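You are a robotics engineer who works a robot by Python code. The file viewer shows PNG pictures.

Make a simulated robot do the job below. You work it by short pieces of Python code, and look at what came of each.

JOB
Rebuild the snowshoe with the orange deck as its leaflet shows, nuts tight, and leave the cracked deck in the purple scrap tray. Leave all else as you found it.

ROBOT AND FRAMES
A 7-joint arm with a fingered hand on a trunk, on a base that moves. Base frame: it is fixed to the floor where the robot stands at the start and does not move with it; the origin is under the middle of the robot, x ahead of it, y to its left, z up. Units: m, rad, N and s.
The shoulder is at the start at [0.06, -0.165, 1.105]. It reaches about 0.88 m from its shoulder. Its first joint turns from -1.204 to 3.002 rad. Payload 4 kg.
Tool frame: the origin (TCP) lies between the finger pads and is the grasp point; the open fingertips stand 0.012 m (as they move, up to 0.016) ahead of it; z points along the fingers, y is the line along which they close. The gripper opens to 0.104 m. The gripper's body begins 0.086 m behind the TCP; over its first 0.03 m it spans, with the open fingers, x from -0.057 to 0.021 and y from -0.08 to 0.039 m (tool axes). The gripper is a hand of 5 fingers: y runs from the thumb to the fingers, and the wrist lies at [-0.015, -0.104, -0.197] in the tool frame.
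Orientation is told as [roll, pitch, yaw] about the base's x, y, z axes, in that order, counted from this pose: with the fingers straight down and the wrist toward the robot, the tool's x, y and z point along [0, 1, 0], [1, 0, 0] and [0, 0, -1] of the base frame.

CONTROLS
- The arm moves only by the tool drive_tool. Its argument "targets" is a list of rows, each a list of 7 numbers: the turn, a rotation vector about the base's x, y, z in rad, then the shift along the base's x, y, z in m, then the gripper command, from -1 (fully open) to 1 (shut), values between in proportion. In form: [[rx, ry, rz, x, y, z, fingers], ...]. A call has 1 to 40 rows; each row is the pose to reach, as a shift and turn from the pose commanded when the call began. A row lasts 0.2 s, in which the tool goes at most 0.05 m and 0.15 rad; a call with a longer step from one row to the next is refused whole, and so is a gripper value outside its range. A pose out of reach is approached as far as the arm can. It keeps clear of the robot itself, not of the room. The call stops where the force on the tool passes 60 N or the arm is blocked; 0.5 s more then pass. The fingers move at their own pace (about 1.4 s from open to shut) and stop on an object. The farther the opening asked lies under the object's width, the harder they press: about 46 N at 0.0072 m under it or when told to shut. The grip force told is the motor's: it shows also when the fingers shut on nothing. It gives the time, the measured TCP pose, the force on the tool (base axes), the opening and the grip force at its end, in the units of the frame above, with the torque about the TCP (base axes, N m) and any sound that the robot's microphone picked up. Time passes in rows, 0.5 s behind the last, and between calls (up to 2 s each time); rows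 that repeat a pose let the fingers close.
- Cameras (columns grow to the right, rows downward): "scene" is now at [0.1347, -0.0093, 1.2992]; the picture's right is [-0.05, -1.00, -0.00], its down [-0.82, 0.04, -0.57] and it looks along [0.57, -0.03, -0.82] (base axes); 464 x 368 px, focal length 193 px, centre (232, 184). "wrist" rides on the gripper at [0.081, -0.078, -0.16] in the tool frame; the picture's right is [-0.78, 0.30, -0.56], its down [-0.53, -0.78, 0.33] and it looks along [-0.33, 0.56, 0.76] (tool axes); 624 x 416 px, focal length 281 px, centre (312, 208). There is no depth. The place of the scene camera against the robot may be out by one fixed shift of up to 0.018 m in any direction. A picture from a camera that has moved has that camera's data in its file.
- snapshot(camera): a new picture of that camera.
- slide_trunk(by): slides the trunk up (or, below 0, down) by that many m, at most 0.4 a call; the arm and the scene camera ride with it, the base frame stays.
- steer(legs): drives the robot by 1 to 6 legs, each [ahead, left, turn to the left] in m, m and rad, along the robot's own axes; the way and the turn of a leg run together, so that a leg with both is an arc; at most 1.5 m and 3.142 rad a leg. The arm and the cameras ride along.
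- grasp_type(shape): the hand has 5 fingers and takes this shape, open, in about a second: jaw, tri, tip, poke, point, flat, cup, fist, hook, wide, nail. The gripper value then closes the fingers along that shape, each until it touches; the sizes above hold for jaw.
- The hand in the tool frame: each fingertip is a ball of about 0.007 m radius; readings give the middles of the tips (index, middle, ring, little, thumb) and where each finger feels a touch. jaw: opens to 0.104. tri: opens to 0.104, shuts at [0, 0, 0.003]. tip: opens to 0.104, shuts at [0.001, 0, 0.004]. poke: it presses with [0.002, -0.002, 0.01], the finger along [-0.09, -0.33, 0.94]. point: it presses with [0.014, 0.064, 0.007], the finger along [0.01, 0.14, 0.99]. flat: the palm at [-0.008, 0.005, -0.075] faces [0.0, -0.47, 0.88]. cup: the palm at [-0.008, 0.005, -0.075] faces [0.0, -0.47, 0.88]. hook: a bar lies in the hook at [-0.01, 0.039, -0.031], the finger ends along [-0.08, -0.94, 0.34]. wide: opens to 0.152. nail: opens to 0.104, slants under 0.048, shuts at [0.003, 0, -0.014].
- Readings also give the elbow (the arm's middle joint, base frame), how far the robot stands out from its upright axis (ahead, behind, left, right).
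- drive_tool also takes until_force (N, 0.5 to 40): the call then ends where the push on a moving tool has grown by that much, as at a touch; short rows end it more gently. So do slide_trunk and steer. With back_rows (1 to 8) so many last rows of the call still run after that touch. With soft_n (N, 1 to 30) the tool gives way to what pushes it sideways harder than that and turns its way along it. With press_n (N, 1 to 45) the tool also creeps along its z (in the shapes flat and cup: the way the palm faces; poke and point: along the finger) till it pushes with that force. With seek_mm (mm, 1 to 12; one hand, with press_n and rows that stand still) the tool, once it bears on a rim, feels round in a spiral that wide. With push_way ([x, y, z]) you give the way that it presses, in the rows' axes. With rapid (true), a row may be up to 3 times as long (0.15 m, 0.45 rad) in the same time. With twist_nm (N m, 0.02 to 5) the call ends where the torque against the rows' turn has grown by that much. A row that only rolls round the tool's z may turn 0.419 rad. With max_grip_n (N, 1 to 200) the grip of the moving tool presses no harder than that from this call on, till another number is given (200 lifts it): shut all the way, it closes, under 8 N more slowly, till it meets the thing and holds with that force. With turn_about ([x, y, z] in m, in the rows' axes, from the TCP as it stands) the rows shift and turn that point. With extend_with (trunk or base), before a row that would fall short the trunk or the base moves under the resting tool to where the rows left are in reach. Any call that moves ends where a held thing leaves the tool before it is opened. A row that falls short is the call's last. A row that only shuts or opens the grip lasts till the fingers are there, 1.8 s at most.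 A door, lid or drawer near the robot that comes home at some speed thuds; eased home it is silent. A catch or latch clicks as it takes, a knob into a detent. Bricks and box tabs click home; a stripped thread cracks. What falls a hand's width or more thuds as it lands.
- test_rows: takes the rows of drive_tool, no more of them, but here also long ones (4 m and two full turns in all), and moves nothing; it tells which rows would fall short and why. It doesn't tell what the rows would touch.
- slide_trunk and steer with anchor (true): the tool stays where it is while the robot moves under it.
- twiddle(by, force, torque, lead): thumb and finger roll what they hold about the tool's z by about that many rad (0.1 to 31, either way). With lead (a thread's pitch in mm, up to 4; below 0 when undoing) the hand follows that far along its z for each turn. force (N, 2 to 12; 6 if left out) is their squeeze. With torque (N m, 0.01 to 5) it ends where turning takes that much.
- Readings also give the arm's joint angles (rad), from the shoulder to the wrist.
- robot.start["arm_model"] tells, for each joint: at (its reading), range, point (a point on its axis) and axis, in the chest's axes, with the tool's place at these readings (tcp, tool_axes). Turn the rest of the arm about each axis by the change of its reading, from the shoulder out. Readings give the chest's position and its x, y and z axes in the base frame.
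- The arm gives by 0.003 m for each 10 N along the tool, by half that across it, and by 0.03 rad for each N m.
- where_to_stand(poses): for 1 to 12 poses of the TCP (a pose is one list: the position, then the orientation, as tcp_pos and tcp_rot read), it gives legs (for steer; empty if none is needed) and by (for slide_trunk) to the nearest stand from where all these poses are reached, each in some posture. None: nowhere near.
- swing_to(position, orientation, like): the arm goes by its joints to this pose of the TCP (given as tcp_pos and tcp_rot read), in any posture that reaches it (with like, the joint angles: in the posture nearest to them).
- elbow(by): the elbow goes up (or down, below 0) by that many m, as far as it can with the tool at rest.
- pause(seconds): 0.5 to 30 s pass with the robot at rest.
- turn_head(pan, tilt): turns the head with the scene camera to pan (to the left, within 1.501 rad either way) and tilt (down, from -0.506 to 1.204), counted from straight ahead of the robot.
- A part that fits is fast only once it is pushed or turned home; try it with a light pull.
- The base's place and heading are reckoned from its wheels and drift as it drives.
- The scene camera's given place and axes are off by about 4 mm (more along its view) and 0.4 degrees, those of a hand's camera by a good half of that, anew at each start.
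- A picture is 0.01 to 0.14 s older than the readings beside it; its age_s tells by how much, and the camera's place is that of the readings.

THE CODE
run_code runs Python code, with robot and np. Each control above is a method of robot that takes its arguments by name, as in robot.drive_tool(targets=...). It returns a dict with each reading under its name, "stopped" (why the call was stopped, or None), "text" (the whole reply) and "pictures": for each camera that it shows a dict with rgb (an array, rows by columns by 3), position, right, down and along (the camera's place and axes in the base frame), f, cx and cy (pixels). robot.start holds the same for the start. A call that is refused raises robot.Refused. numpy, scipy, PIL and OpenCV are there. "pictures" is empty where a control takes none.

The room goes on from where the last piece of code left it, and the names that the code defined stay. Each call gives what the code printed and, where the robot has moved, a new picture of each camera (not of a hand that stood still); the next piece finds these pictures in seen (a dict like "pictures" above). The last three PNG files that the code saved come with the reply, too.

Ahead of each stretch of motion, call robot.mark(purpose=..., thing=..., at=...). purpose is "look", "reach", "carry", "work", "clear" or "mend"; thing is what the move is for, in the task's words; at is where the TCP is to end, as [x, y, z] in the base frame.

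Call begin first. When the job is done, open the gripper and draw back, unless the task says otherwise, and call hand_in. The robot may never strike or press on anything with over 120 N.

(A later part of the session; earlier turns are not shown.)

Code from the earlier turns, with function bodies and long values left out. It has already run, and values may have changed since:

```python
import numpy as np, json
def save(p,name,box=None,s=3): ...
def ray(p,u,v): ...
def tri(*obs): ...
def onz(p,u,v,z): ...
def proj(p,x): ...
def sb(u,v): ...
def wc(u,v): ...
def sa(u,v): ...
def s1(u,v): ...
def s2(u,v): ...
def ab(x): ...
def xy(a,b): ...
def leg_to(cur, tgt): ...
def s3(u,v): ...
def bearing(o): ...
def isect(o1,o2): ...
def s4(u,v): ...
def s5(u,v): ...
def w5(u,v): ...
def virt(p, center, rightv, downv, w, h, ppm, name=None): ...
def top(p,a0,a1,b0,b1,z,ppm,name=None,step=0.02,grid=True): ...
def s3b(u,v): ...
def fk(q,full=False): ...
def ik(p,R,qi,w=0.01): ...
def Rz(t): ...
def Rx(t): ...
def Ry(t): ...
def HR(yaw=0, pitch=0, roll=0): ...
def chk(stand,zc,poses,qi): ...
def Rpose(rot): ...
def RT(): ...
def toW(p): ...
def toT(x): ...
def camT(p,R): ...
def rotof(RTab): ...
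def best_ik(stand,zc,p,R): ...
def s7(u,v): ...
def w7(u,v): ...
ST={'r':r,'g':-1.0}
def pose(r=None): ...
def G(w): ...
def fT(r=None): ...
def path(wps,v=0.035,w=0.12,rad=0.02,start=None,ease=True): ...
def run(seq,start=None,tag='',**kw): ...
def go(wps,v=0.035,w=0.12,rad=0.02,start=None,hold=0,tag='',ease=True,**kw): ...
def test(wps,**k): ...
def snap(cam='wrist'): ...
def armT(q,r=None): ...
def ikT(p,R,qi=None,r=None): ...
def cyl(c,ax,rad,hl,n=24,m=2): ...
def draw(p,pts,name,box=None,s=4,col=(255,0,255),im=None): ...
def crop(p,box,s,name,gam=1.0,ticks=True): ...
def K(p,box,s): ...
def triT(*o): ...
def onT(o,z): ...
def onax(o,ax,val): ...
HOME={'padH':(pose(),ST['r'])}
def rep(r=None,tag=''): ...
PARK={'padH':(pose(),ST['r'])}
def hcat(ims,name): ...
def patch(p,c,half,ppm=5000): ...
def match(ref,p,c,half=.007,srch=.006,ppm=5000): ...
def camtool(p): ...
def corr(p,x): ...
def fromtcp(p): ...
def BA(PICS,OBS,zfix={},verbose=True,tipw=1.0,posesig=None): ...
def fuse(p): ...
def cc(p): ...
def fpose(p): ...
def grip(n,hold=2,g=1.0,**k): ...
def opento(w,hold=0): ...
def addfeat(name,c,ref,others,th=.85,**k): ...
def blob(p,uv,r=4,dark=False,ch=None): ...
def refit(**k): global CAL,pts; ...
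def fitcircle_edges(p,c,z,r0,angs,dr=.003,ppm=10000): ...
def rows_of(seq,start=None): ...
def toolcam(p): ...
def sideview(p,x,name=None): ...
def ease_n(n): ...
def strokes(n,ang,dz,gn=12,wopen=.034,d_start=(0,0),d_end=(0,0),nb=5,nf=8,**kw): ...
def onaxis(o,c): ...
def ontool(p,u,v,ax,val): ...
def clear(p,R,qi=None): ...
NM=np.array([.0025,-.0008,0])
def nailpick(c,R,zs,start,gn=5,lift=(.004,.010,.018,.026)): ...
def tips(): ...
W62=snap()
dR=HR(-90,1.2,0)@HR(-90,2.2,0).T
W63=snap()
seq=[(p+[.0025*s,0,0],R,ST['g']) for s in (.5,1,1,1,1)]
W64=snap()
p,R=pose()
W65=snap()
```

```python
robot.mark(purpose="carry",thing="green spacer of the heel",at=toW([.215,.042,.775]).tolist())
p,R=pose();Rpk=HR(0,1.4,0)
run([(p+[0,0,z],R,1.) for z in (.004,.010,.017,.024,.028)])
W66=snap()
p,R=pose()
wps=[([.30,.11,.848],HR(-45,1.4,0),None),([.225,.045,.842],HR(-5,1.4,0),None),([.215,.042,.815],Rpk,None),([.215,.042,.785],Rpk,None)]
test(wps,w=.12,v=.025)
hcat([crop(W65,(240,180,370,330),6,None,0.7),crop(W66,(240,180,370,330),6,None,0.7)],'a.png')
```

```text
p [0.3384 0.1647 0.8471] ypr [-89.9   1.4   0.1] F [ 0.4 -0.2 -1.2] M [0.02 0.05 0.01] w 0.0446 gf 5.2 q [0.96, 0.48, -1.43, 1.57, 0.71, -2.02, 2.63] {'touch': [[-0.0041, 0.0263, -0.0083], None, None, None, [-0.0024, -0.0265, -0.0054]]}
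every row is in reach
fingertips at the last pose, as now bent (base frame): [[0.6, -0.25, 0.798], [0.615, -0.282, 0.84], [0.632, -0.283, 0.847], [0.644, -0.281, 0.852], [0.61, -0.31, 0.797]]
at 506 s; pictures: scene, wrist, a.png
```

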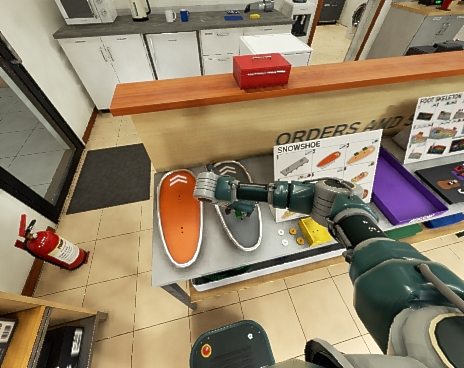

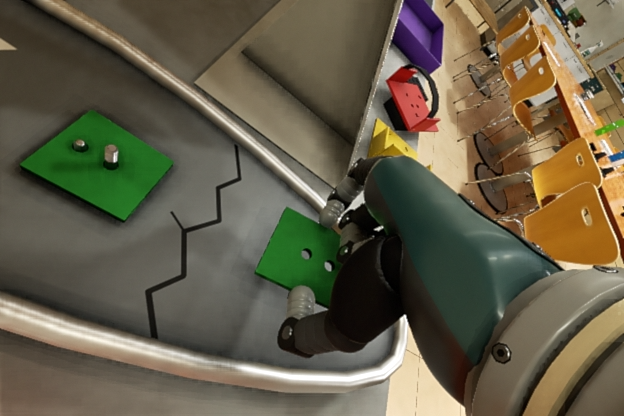

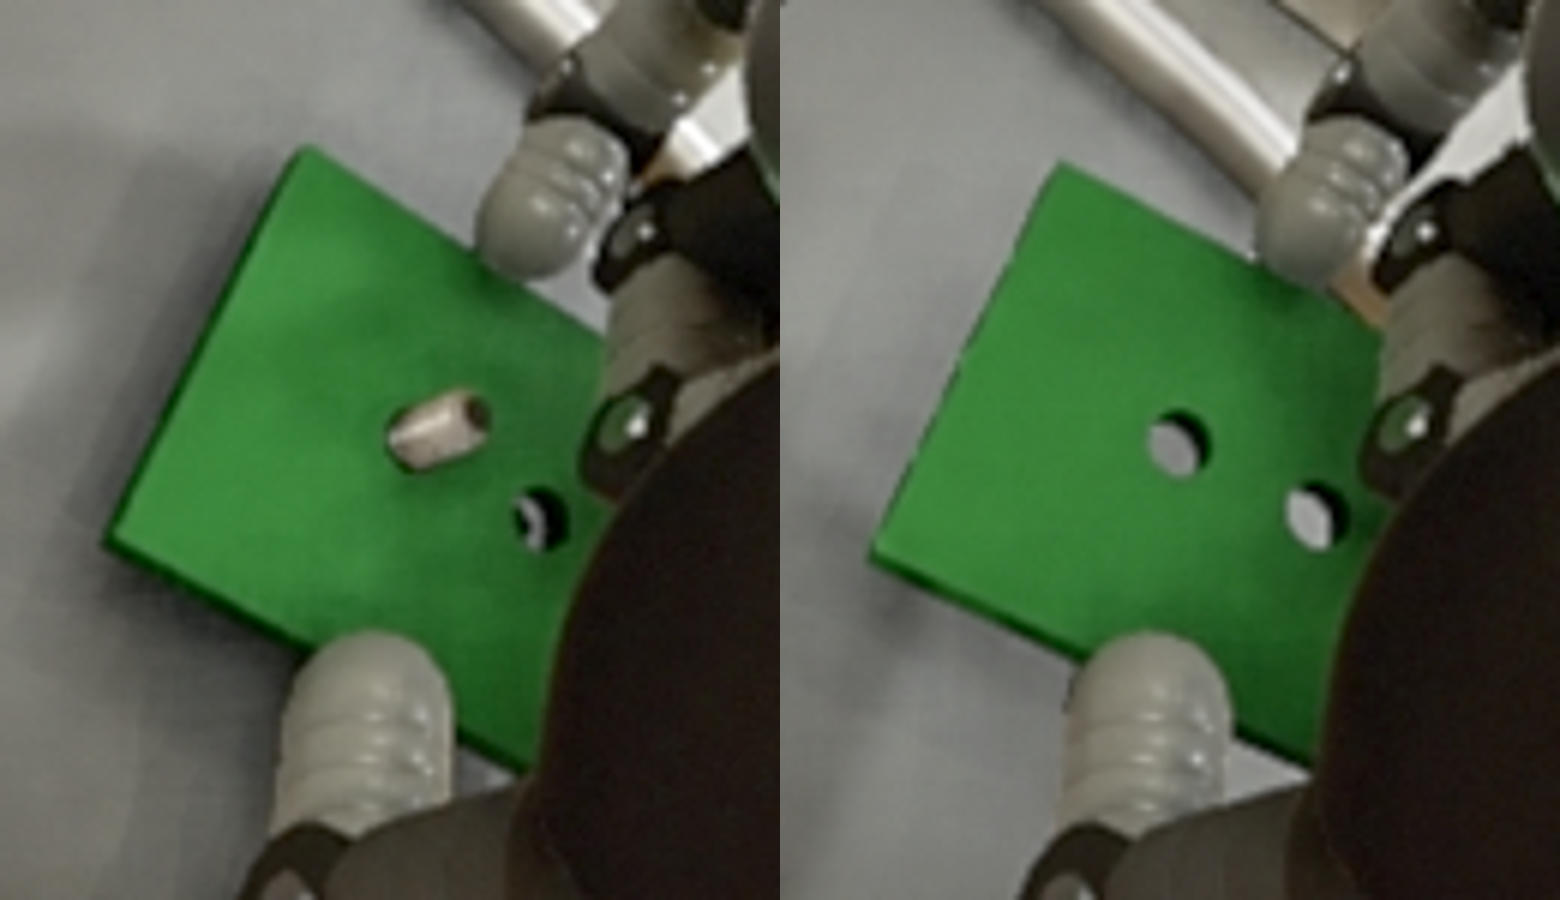

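```python
wps=[([.30,.11,.854],HR(-45,1.4,0),None),([.225,.046,.845],HR(-5,1.4,0),None),([.213,.043,.82],Rpk,None),([.213,.043,.795],Rpk,None)]
go(wps,w=.12,v=.025)
W67=snap()
if not ST['r']['stopped']:
    go([([.213,.043,.768],Rpk,None)],v=.003,until_force=2.5,ease=False);tips()
W68=snap()
hcat([crop(W67,(240,180,370,330),6,None,0.7),crop(W68,(240,180,370,330),6,None,0.7)],'a.png')
```

```text
p [0.2127 0.0435 0.7948] ypr [-0.1  1.2 -0.1] F [-0.6 -1.1  0.3] M [0.   0.   0.02] w 0.0446 gf 5.3 q [1.01, 0.53, -2.03, 2.05, 0.09, -1.44, 1.96] {'touch': [[-0.0041, 0.0258, -0.0084], None, None, None, [-0.0036, -0.0262, -0.0064]]}
 p [0.213  0.0433 0.7781] ypr [-0.1  1.1 -0. ] F [-0.5  0.6 -0.4] M [-0.02 -0.01  0.01] w 0.0451 gf 5.4 q [0.98, 0.52, -2.03, 2.01, 0.07, -1.42, 1.96] {'stopped': "stopped in row 7: the force on the tool changed by as much as was asked; the commanded pose now lies on the row's line, as far along as the tool got", 'touch': [[-0.0027, 0.0264, -0.0079], None, None, None, [-0.0015, -0.026, -0.007]]}
   index [0.2114 0.0744 0.7928] thumb [0.2122 0.0132 0.791 ] dist 0.0613
at 511 s; pictures: scene, wrist, a.png
```

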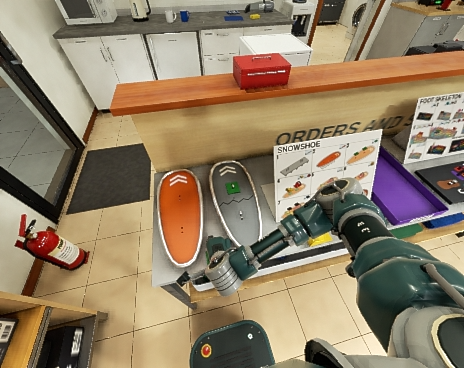

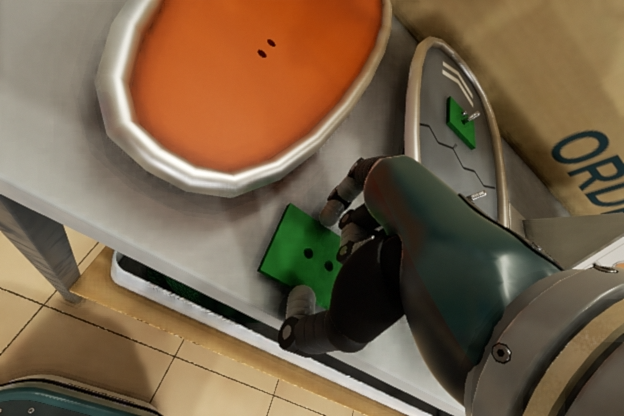

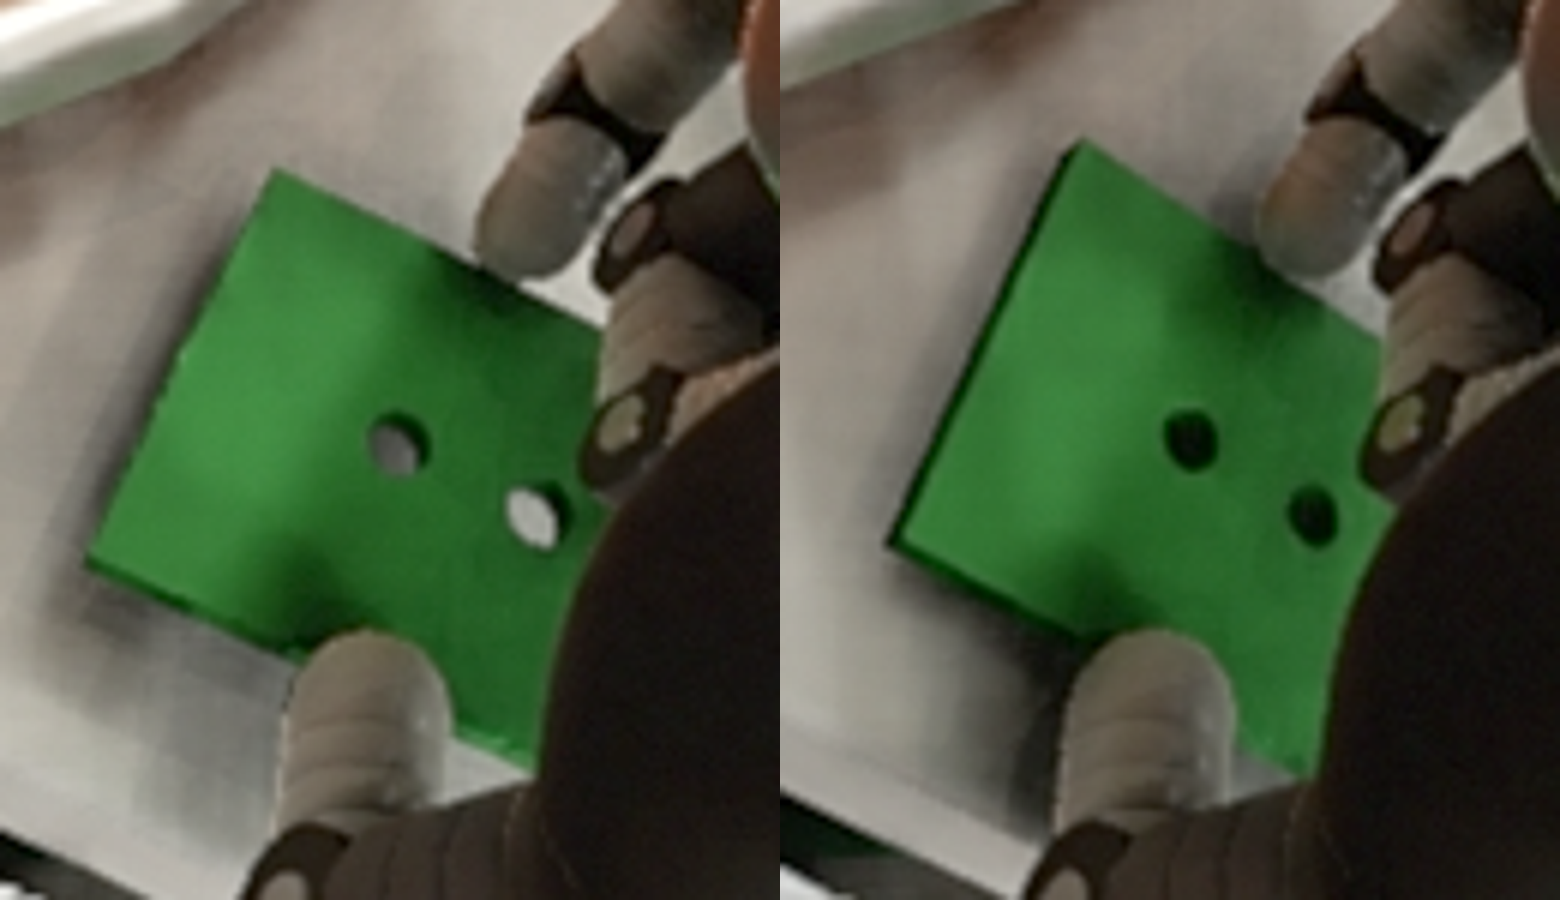

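```python
PARK['spH']=(fpose(W68),ST['r'])
robot.mark(purpose="clear",thing="green spacer of the heel",at=toW([.213,.043,.80]).tolist())
opento(.0485,2);tips()
p,R=pose()
run([(p+[0,0,z],R,ST['g']) for z in (.003,.008,.014)]);tips()
W69=snap()
top(cc(W69),0.17,0.265,-.005,0.09,.7865,9000,'a.png',step=0.005)
top(cc(W66),0.29,0.385,0.255,0.35,.8155,9000,'b.png',step=0.005);
```

```text
open p [0.212  0.0431 0.7782] ypr [-0.1  1.1 -0. ] F [ 0.4 -0.6 -0.1] M [-0.   -0.01 -0.04] w 0.049 gf 0.1 q [0.98, 0.52, -2.03, 2.01, 0.06, -1.42, 1.96] {'mean force': [0.07, 0.07, -0.01]}
   index [0.2103 0.0742 0.7929] thumb [0.2108 0.0089 0.7915] dist 0.0653
 p [0.2112 0.0423 0.7931] ypr [-0.   1.4 -0.2] F [ 0.3 -0.6  0.7] M [ 0.01  0.02 -0.02] w 0.0482 gf 0.0 q [0.99, 0.54, -2.01, 2.05, 0.08, -1.45, 1.95] {}
   index [0.2095 0.0733 0.808 ] thumb [0.2104 0.0103 0.8069] dist 0.063
at 513 s; pictures: scene, wrist, a.png, b.png
```

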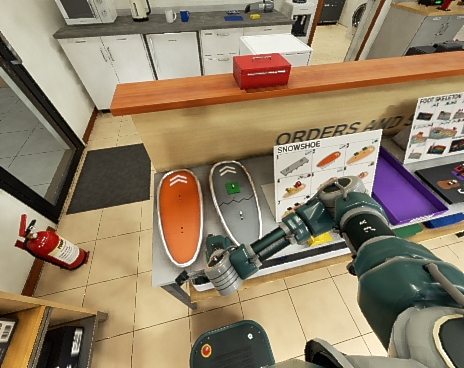

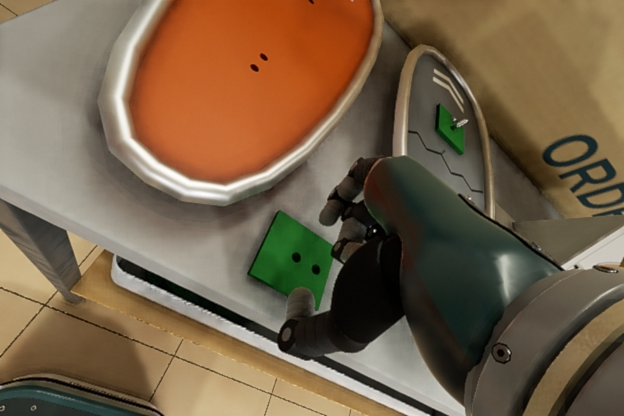

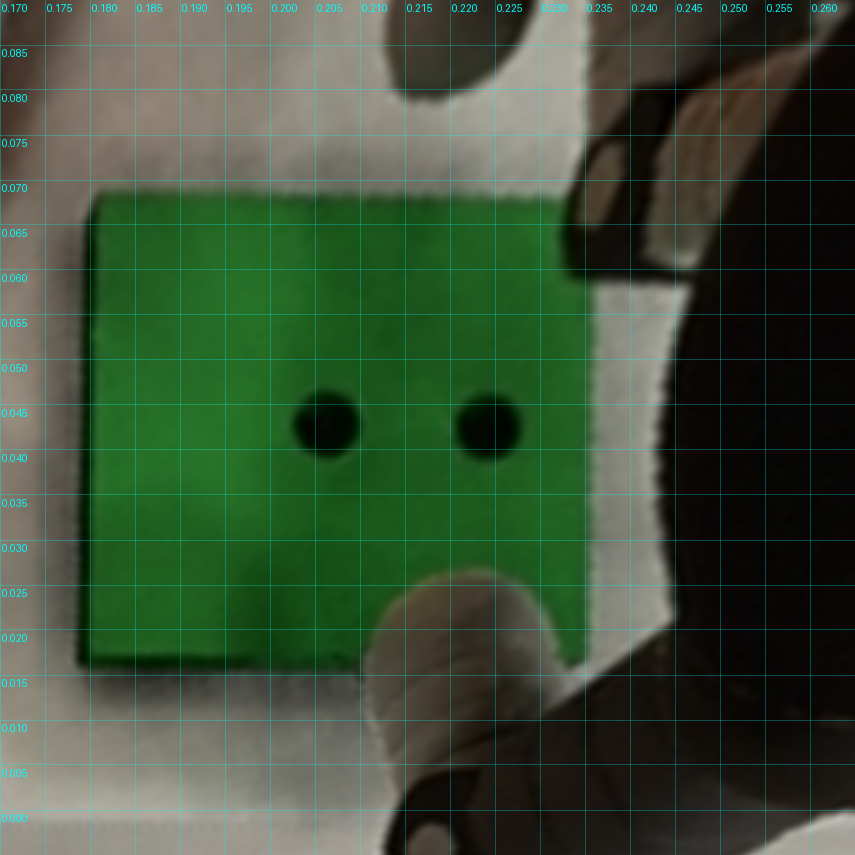

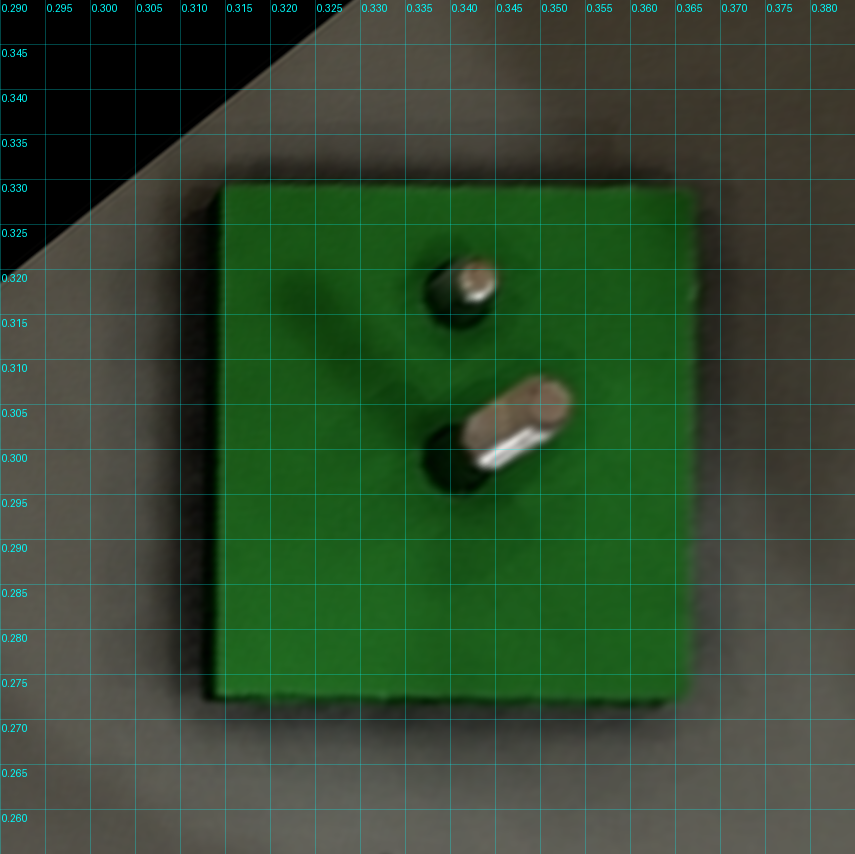

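```python
Rs_=HR(-90,1.4,5);NM2=np.array([.001,-.0005,-.005])
cT=np.array([.3392,.2975]);tg=np.r_[cT,.8225]-Rs_@NM2
robot.mark(purpose="reach",thing="green spacer of the toe",at=toW(tg-[0,0,.01]).tolist())
p,R=pose()
wps=[(p+[0,0,.05],None,None),([.29,.15,.86],HR(-40,1.4,3),None),([tg[0],tg[1]-.01,.855],Rs_,None),(tg+[0,0,.015],Rs_,None)]
test(wps+[(tg-[0,0,.012],Rs_,None)],w=.14)
go(wps,w=.14,rad=.012)
go([(tg,Rs_,None)],v=.005,hold=1)
W70=snap();p,R=fpose(W70);ft=np.array(ST['r']['fingertips']);print(p+R@ft[0],p+R@ft[4],p+R@NM2)
top(cc(W70),0.29,0.385,0.255,0.35,.816,9000,'b.png',step=0.005);
```

```text
every row is in reach
fingertips at the last pose, as now bent (base frame): [[0.722, -0.003, 0.819], [0.688, -0.021, 0.851], [0.688, -0.038, 0.857], [0.689, -0.05, 0.862], [0.66, -0.012, 0.817]]
 p [0.3423 0.2987 0.8306] ypr [-90.2   1.7   5. ] F [-0.2  0.8 -0.1] M [-0.   -0.03  0.01] w 0.0482 gf 0.1 q [1.08, 0.26, -1.46, 0.98, 0.65, -1.72, 2.4] {}
 p [0.3371 0.2945 0.8172] ypr [-89.5   1.    5. ] F [ 0.1  0.4 -0.3] M [-0.03 -0.01  0.  ] w 0.0482 gf 0.0 q [1.05, 0.25, -1.46, 0.97, 0.64, -1.7, 2.4] {}
[0.36830275 0.29529164 0.83226458] [0.30531376 0.29390117 0.83154814] [0.33657242 0.29516992 0.82256503]
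at 518 s; pictures: scene, wrist, b.png
```

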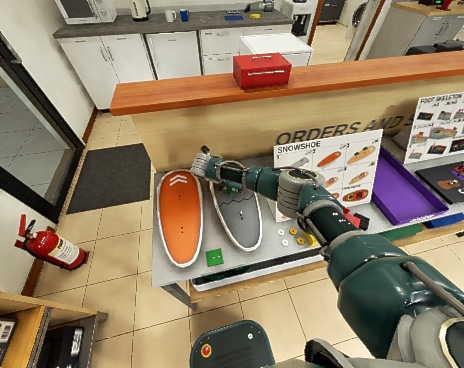

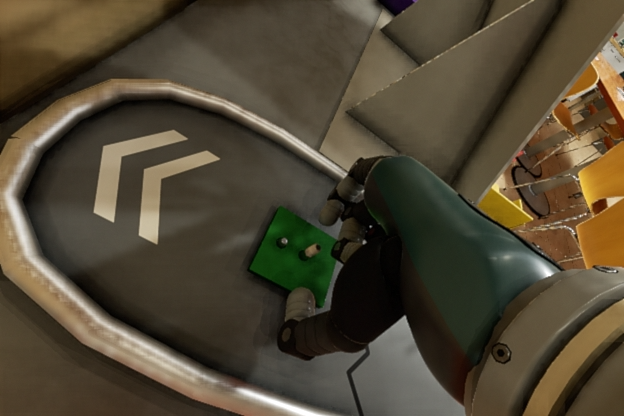

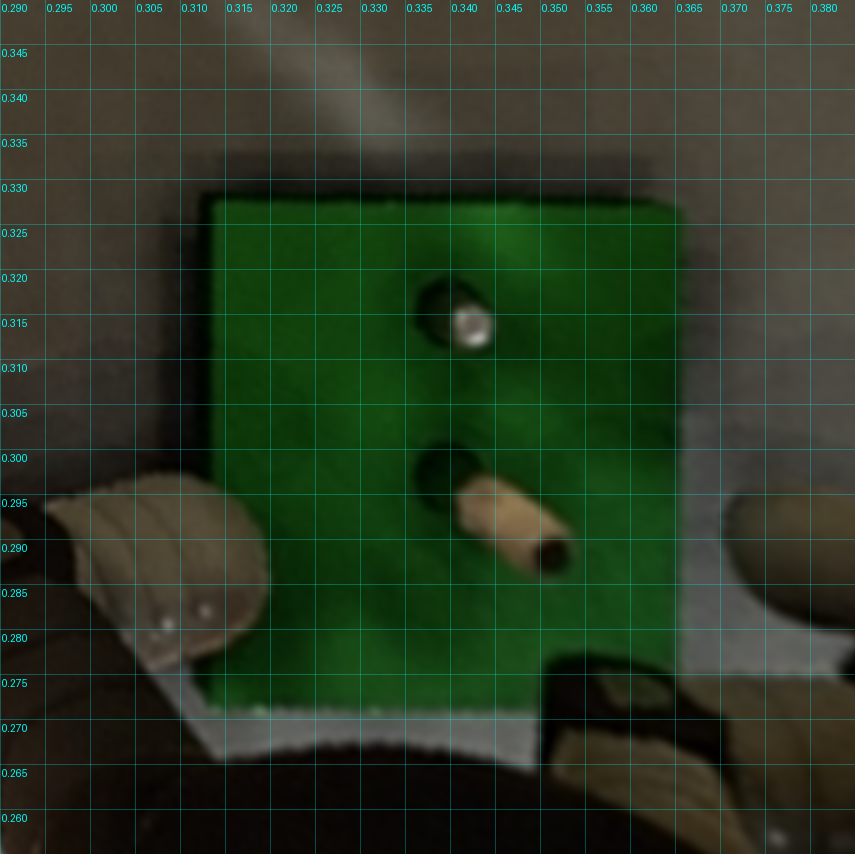

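```python
p,R=fpose(W70);d=np.array([.0027,.0018,0])
go([(p+d+[0,0,-.003],Rs_,None),(p+d+[0,0,-.012],Rs_,None)],v=.002,rad=.0005,start=(p,R),until_force=2.5,ease=False);tips()
r=robot.drive_tool(targets=[[0,0,0,0,0,0,ST['g']]]*5,press_n=4);ST['r']=r;rep();tips()
W71=snap();crop(W71,(240,170,380,350),6,'b.png',0.6);
```

```text
p [0.3409 0.2978 0.8133] ypr [-90.1   1.5   4.9] F [0.  0.8 2. ] M [-0.02  0.05  0.  ] w 0.0487 gf 0.1 q [1.05, 0.24, -1.46, 0.93, 0.63, -1.68, 2.39] {'stopped': "stopped in row 6: the force on the tool changed by as much as was asked; the commanded pose now lies on the row's line, as far along as the tool got", 'touch': [None, None, None, None, [-0.003, -0.0274, -0.005]]}
   index [0.3719 0.2982 0.8283] thumb [0.3089 0.2973 0.8271] dist 0.063
 p [0.3412 0.2981 0.8129] ypr [-90.1   1.4   4.9] F [ 0.2 -0.5  5. ] M [0.01 0.11 0.07] w 0.0483 gf 0.1 q [1.05, 0.24, -1.46, 0.92, 0.63, -1.68, 2.39] {'mean force': [0.38, -0.55, 2.81], 'touch': [None, None, None, None, [-0.0019, -0.0272, -0.0064]]}
   index [0.3722 0.2986 0.8278] thumb [0.3092 0.2977 0.8268] dist 0.063
at 521 s; pictures: scene, wrist, b.png
```

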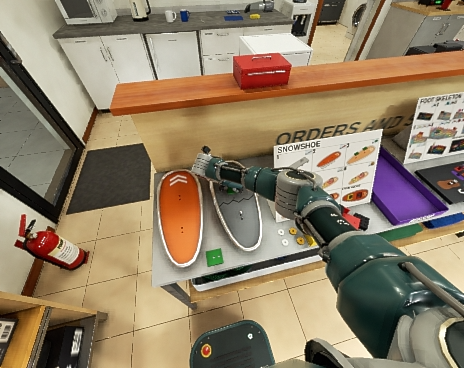

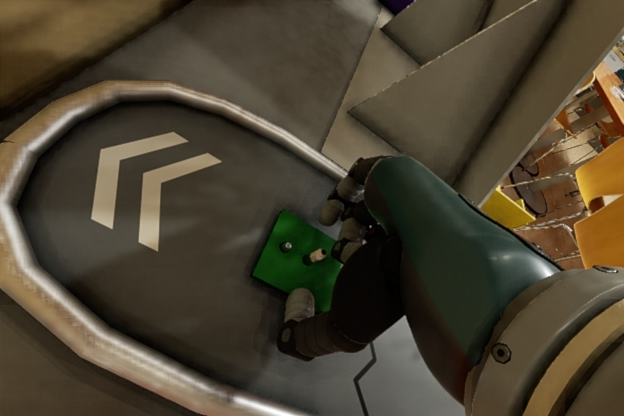

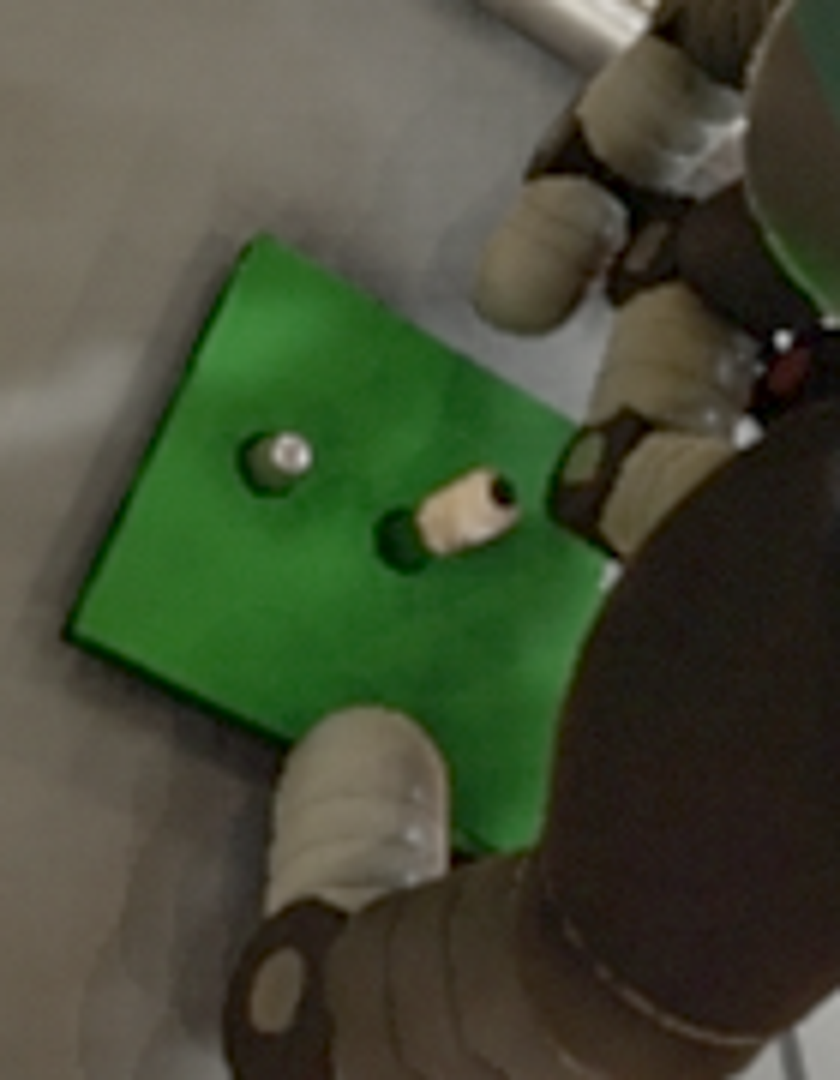

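```python
import inspect
print(NM,NM2)
w=snap();s=snap('scene')
print(fpose(w)[0]);rep(ST['r'])
crop(w,(0,0,624,416),2,'w.png');crop(s,(0,0,464,368),2.5,'s.png')
```

```text
[ 0.0025 -0.0008  0.    ] [ 0.001  -0.0005 -0.005 ]
[0.34063753 0.29770499 0.81222521]
 p [0.3412 0.2981 0.8129] ypr [-90.1   1.4   4.9] F [ 0.2 -0.5  5. ] M [0.01 0.11 0.07] w 0.0483 gf 0.1 q [1.05, 0.24, -1.46, 0.92, 0.63, -1.68, 2.39] {'mean force': [0.38, -0.55, 2.81], 'touch': [None, None, None, None, [-0.0019, -0.0272, -0.0064]]}
at 521 s; pictures: w.png, s.png
```

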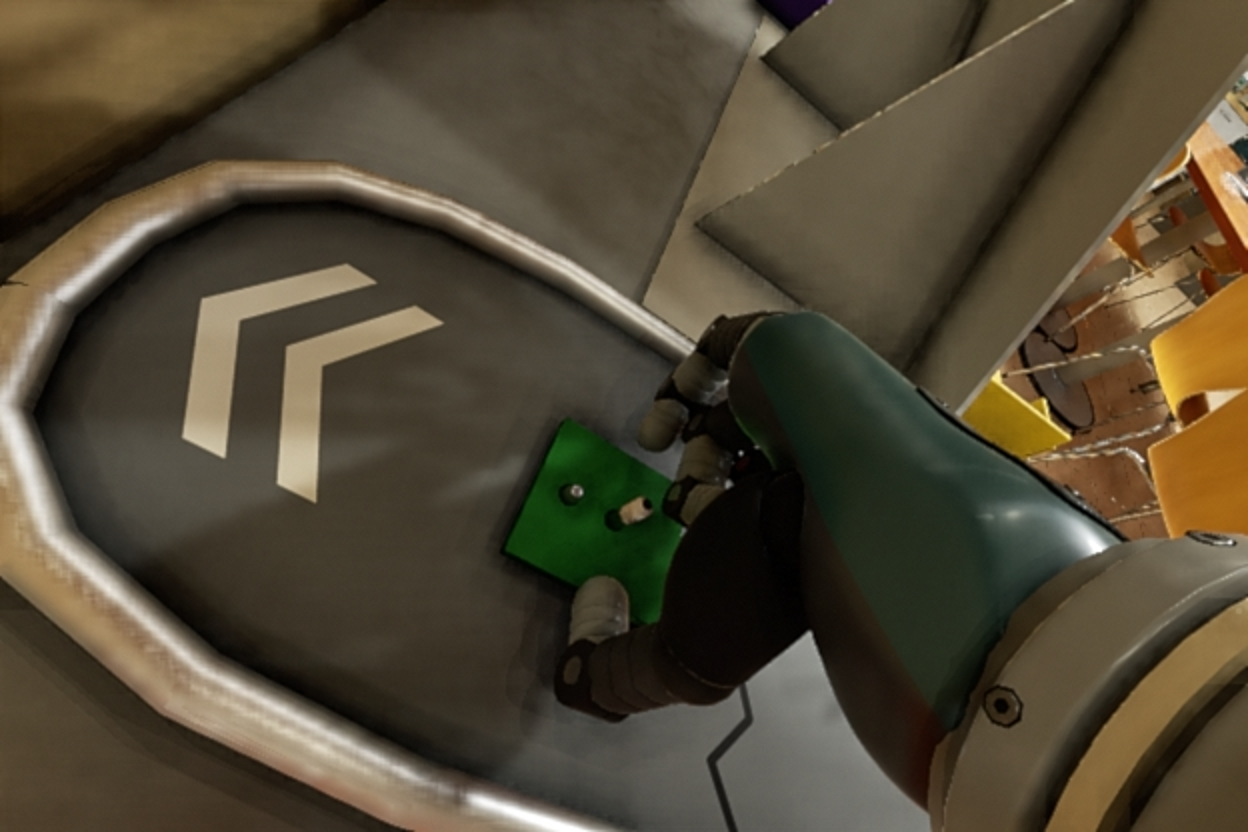

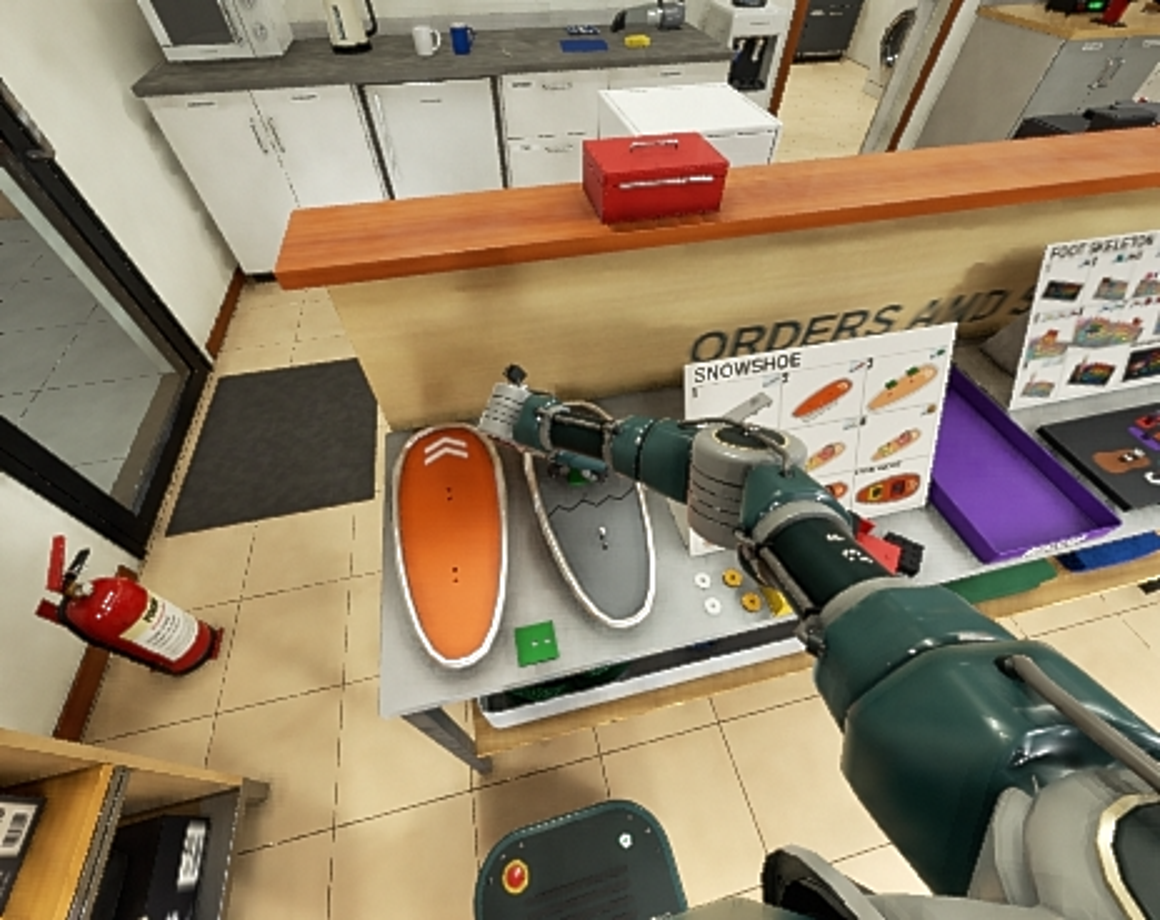

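```python
p,R=pose()
robot.mark(purpose='reach',thing='toe spacer',at=toW([p[0]-.002,p[1],.807]).tolist())
g=ST['g']
r=run([(p+[-d,0,0],R,g) for d in (.0007,.0014,.002,.0022,.0022,.0022,.0022,.0022)],press_n=2.5)
tips()
W72=snap();print(fpose(W72)[0]);crop(W72,(230,150,400,350),5,'w.png',gam=.7)
```

```text
p [0.3391 0.2983 0.8085] ypr [-90.1   1.5   4.9] F [-1.   0.5  0. ] M [-0.02  0.04  0.  ] w 0.0488 gf 0.0 q [1.04, 0.22, -1.46, 0.91, 0.62, -1.67, 2.39] {'mean force': [0.08, 0.14, -0.03]}
   index [0.3701 0.2988 0.8235] thumb [0.3065 0.2973 0.8219] dist 0.0636
[0.33923229 0.29785465 0.80864241]
at 523 s; pictures: scene, wrist, w.png
```

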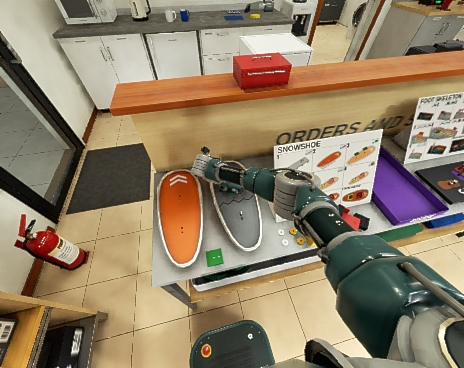

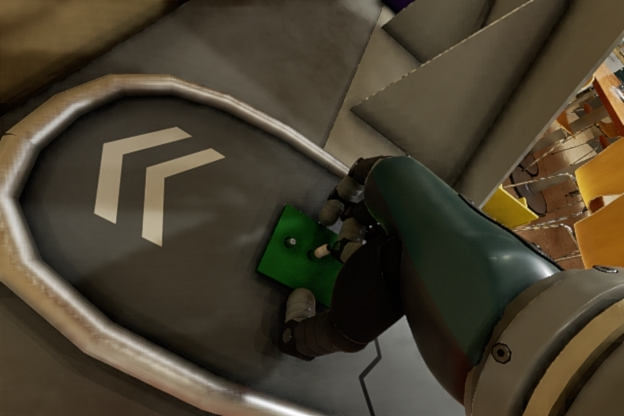

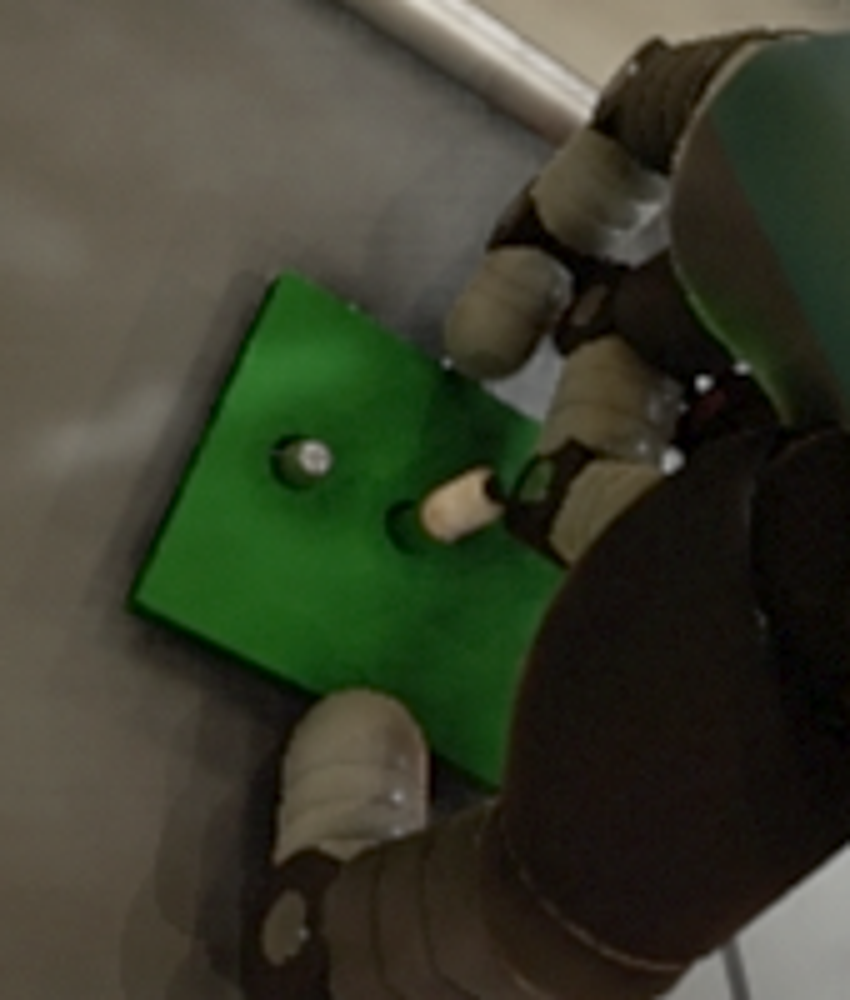

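```python
r=robot.drive_tool(targets=[[0,0,0,0,0,0,ST['g']]]*6,press_n=3.5);ST['r']=r;rep();tips()
W73=snap();print(fpose(W73)[0]);hcat([crop(W73,(230,150,400,350),4,None,gam=.7),crop(W64,(230,150,400,350),4,None,gam=.7)],'w.png')
print(fpose(W64)[0])
```

```text
p [0.3398 0.2984 0.8089] ypr [-90.1   1.4   4.9] F [-0.  -0.1  1.8] M [-0.01  0.03  0.03] w 0.049 gf 0.0 q [1.04, 0.22, -1.46, 0.9, 0.62, -1.67, 2.39] {'mean force': [0.18, -0.24, 2.61], 'touch': [[0.0009, 0.0278, -0.009], None, None, None, [-0.0017, -0.0265, -0.0075]]}
   index [0.3718 0.298  0.8227] thumb [0.3078 0.2978 0.8225] dist 0.064
[0.3394338  0.29859326 0.80808592]
[0.33697746 0.16477759 0.80603117]
at 525 s; pictures: scene, wrist, w.png
```

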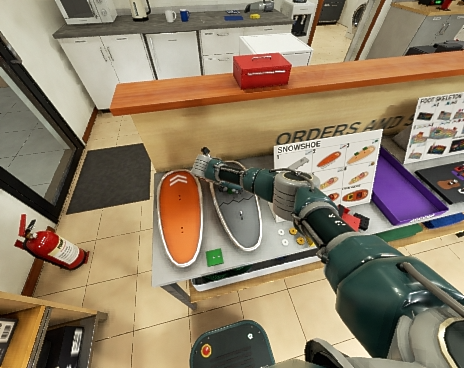

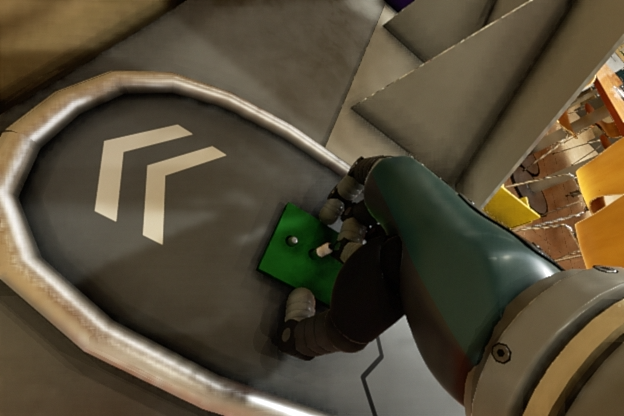

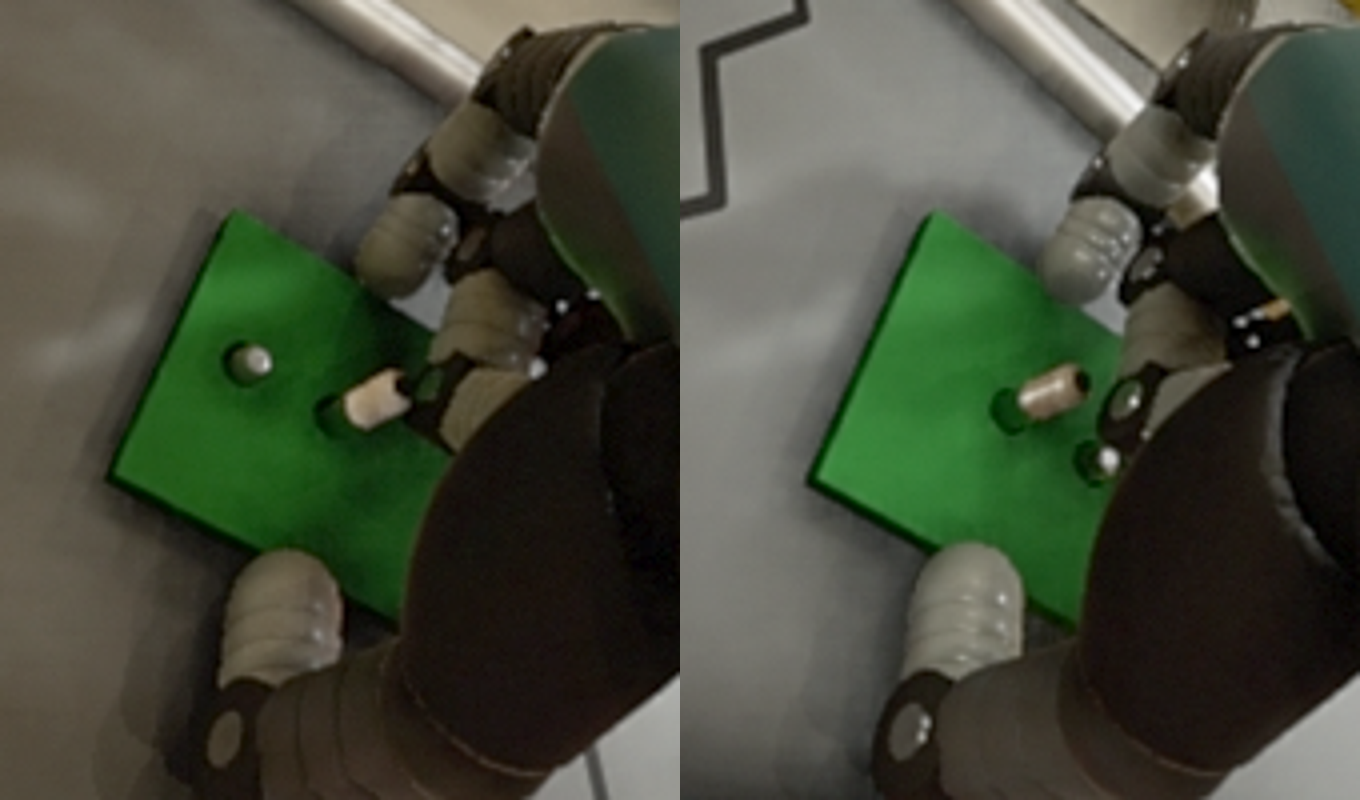

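```python
grip(5,hold=3,press_n=4);tips()
W74=snap();p,R=pose();print(fpose(W74)[0])
HOME['spT']=(pose(),ST['r'])
robot.mark(purpose='carry',thing='toe spacer',at=toW([.425,.042,.78]).tolist())
run([(p+[0,0,z],R,1.) for z in (.003,.008,.015,.023,.031,.038)]);tips()
W75=snap();hcat([crop(W74,(230,130,400,350),4,None,gam=.7),crop(W75,(230,130,400,350),4,None,gam=.7)],'w.png')
```

```text
grip p [0.3397 0.2984 0.8088] ypr [-90.2   1.5   4.9] F [1.  0.1 4.7] M [-0.    0.06 -0.01] w 0.0463 gf 5.3 q [1.04, 0.22, -1.46, 0.9, 0.62, -1.67, 2.39] {'mean force': [0.49, 0.19, 4.05], 'touch': [[0.0003, 0.0266, -0.0096], None, None, None, [0.0, -0.0251, -0.0097]]}
   index [0.3697 0.2982 0.8236] thumb [0.3085 0.2981 0.8219] dist 0.0612
[0.3393657  0.2985991  0.80796625]
 p [0.3381 0.2979 0.8441] ypr [-90.1   1.5   4.9] F [0.1 0.5 0. ] M [ 0.02 -0.01 -0.03] w 0.0463 gf 4.7 q [1.08, 0.27, -1.43, 1.02, 0.63, -1.76, 2.39] {'touch': [[-0.0036, 0.0273, -0.0074], None, None, None, [-0.002, -0.0251, -0.0063]]}
   index [0.368  0.2975 0.8574] thumb [0.3069 0.2975 0.8572] dist 0.061
at 528 s; pictures: scene, wrist, w.png
```

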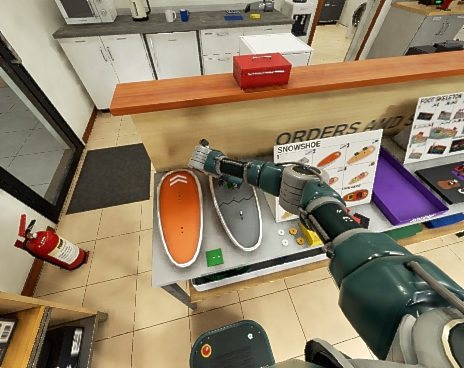

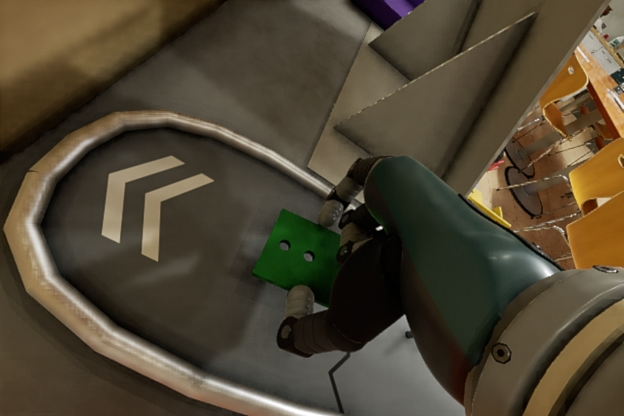

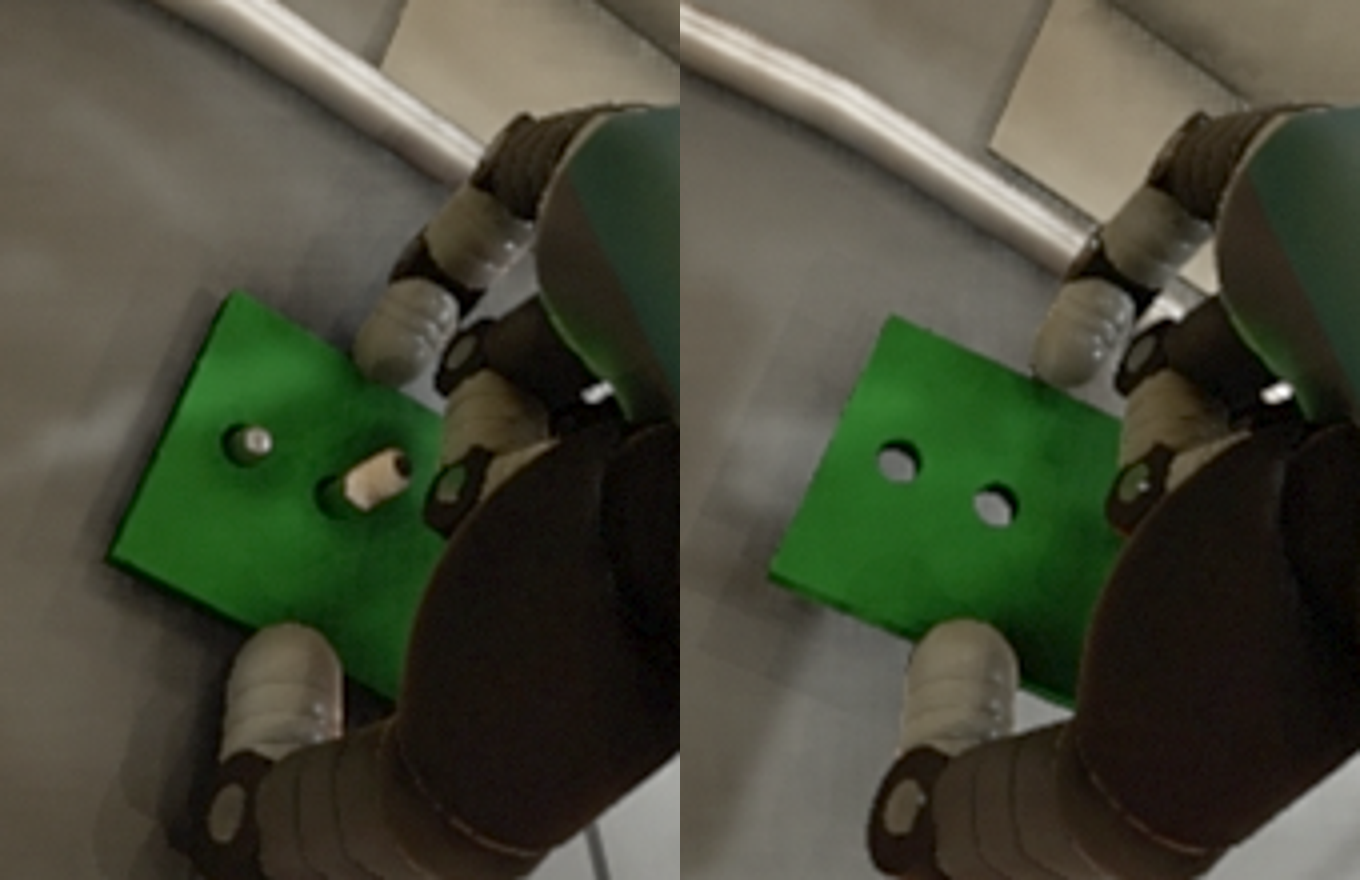

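```python
S75=snap('scene')
for n in ['W64','W65','W66','W67','W68','W69','W70']:
    print(n,fpose(globals()[n])[0].round(4))
im1=top(S75,0.0,0.6,-0.02,0.5,0.783,1500,step=.05)
im2=top(S75,0.0,0.6,-0.02,0.5,0.82,1500,step=.05)
hcat([im1,im2],'t.png')
print(clear([.428,.043,.78],HR(0,1.4,0)),clear([.38,.15,.86],HR(-45,1.4,0)))
```

```text
W64 [0.337  0.1648 0.806 ]
W65 [0.3371 0.1643 0.8175]
W66 [0.3378 0.1644 0.8469]
W67 [0.2131 0.0434 0.7945]
W68 [0.2124 0.0434 0.7781]
W69 [0.2111 0.042  0.7925]
W70 [0.3372 0.2946 0.8175]
{'err': 0.0, 'leaf': 0.14, 'slab': 0.424, 'q': [0.88, 1.2, -1.93, 2.07, -0.16, -0.88, 1.81], 'm': 0.44} {'err': 0.0, 'leaf': 0.132, 'slab': 0.235, 'q': [1.05, 0.83, -1.66, 1.97, 0.45, -1.62, 2.1], 'm': 0.39}
at 528 s; pictures: t.png
```

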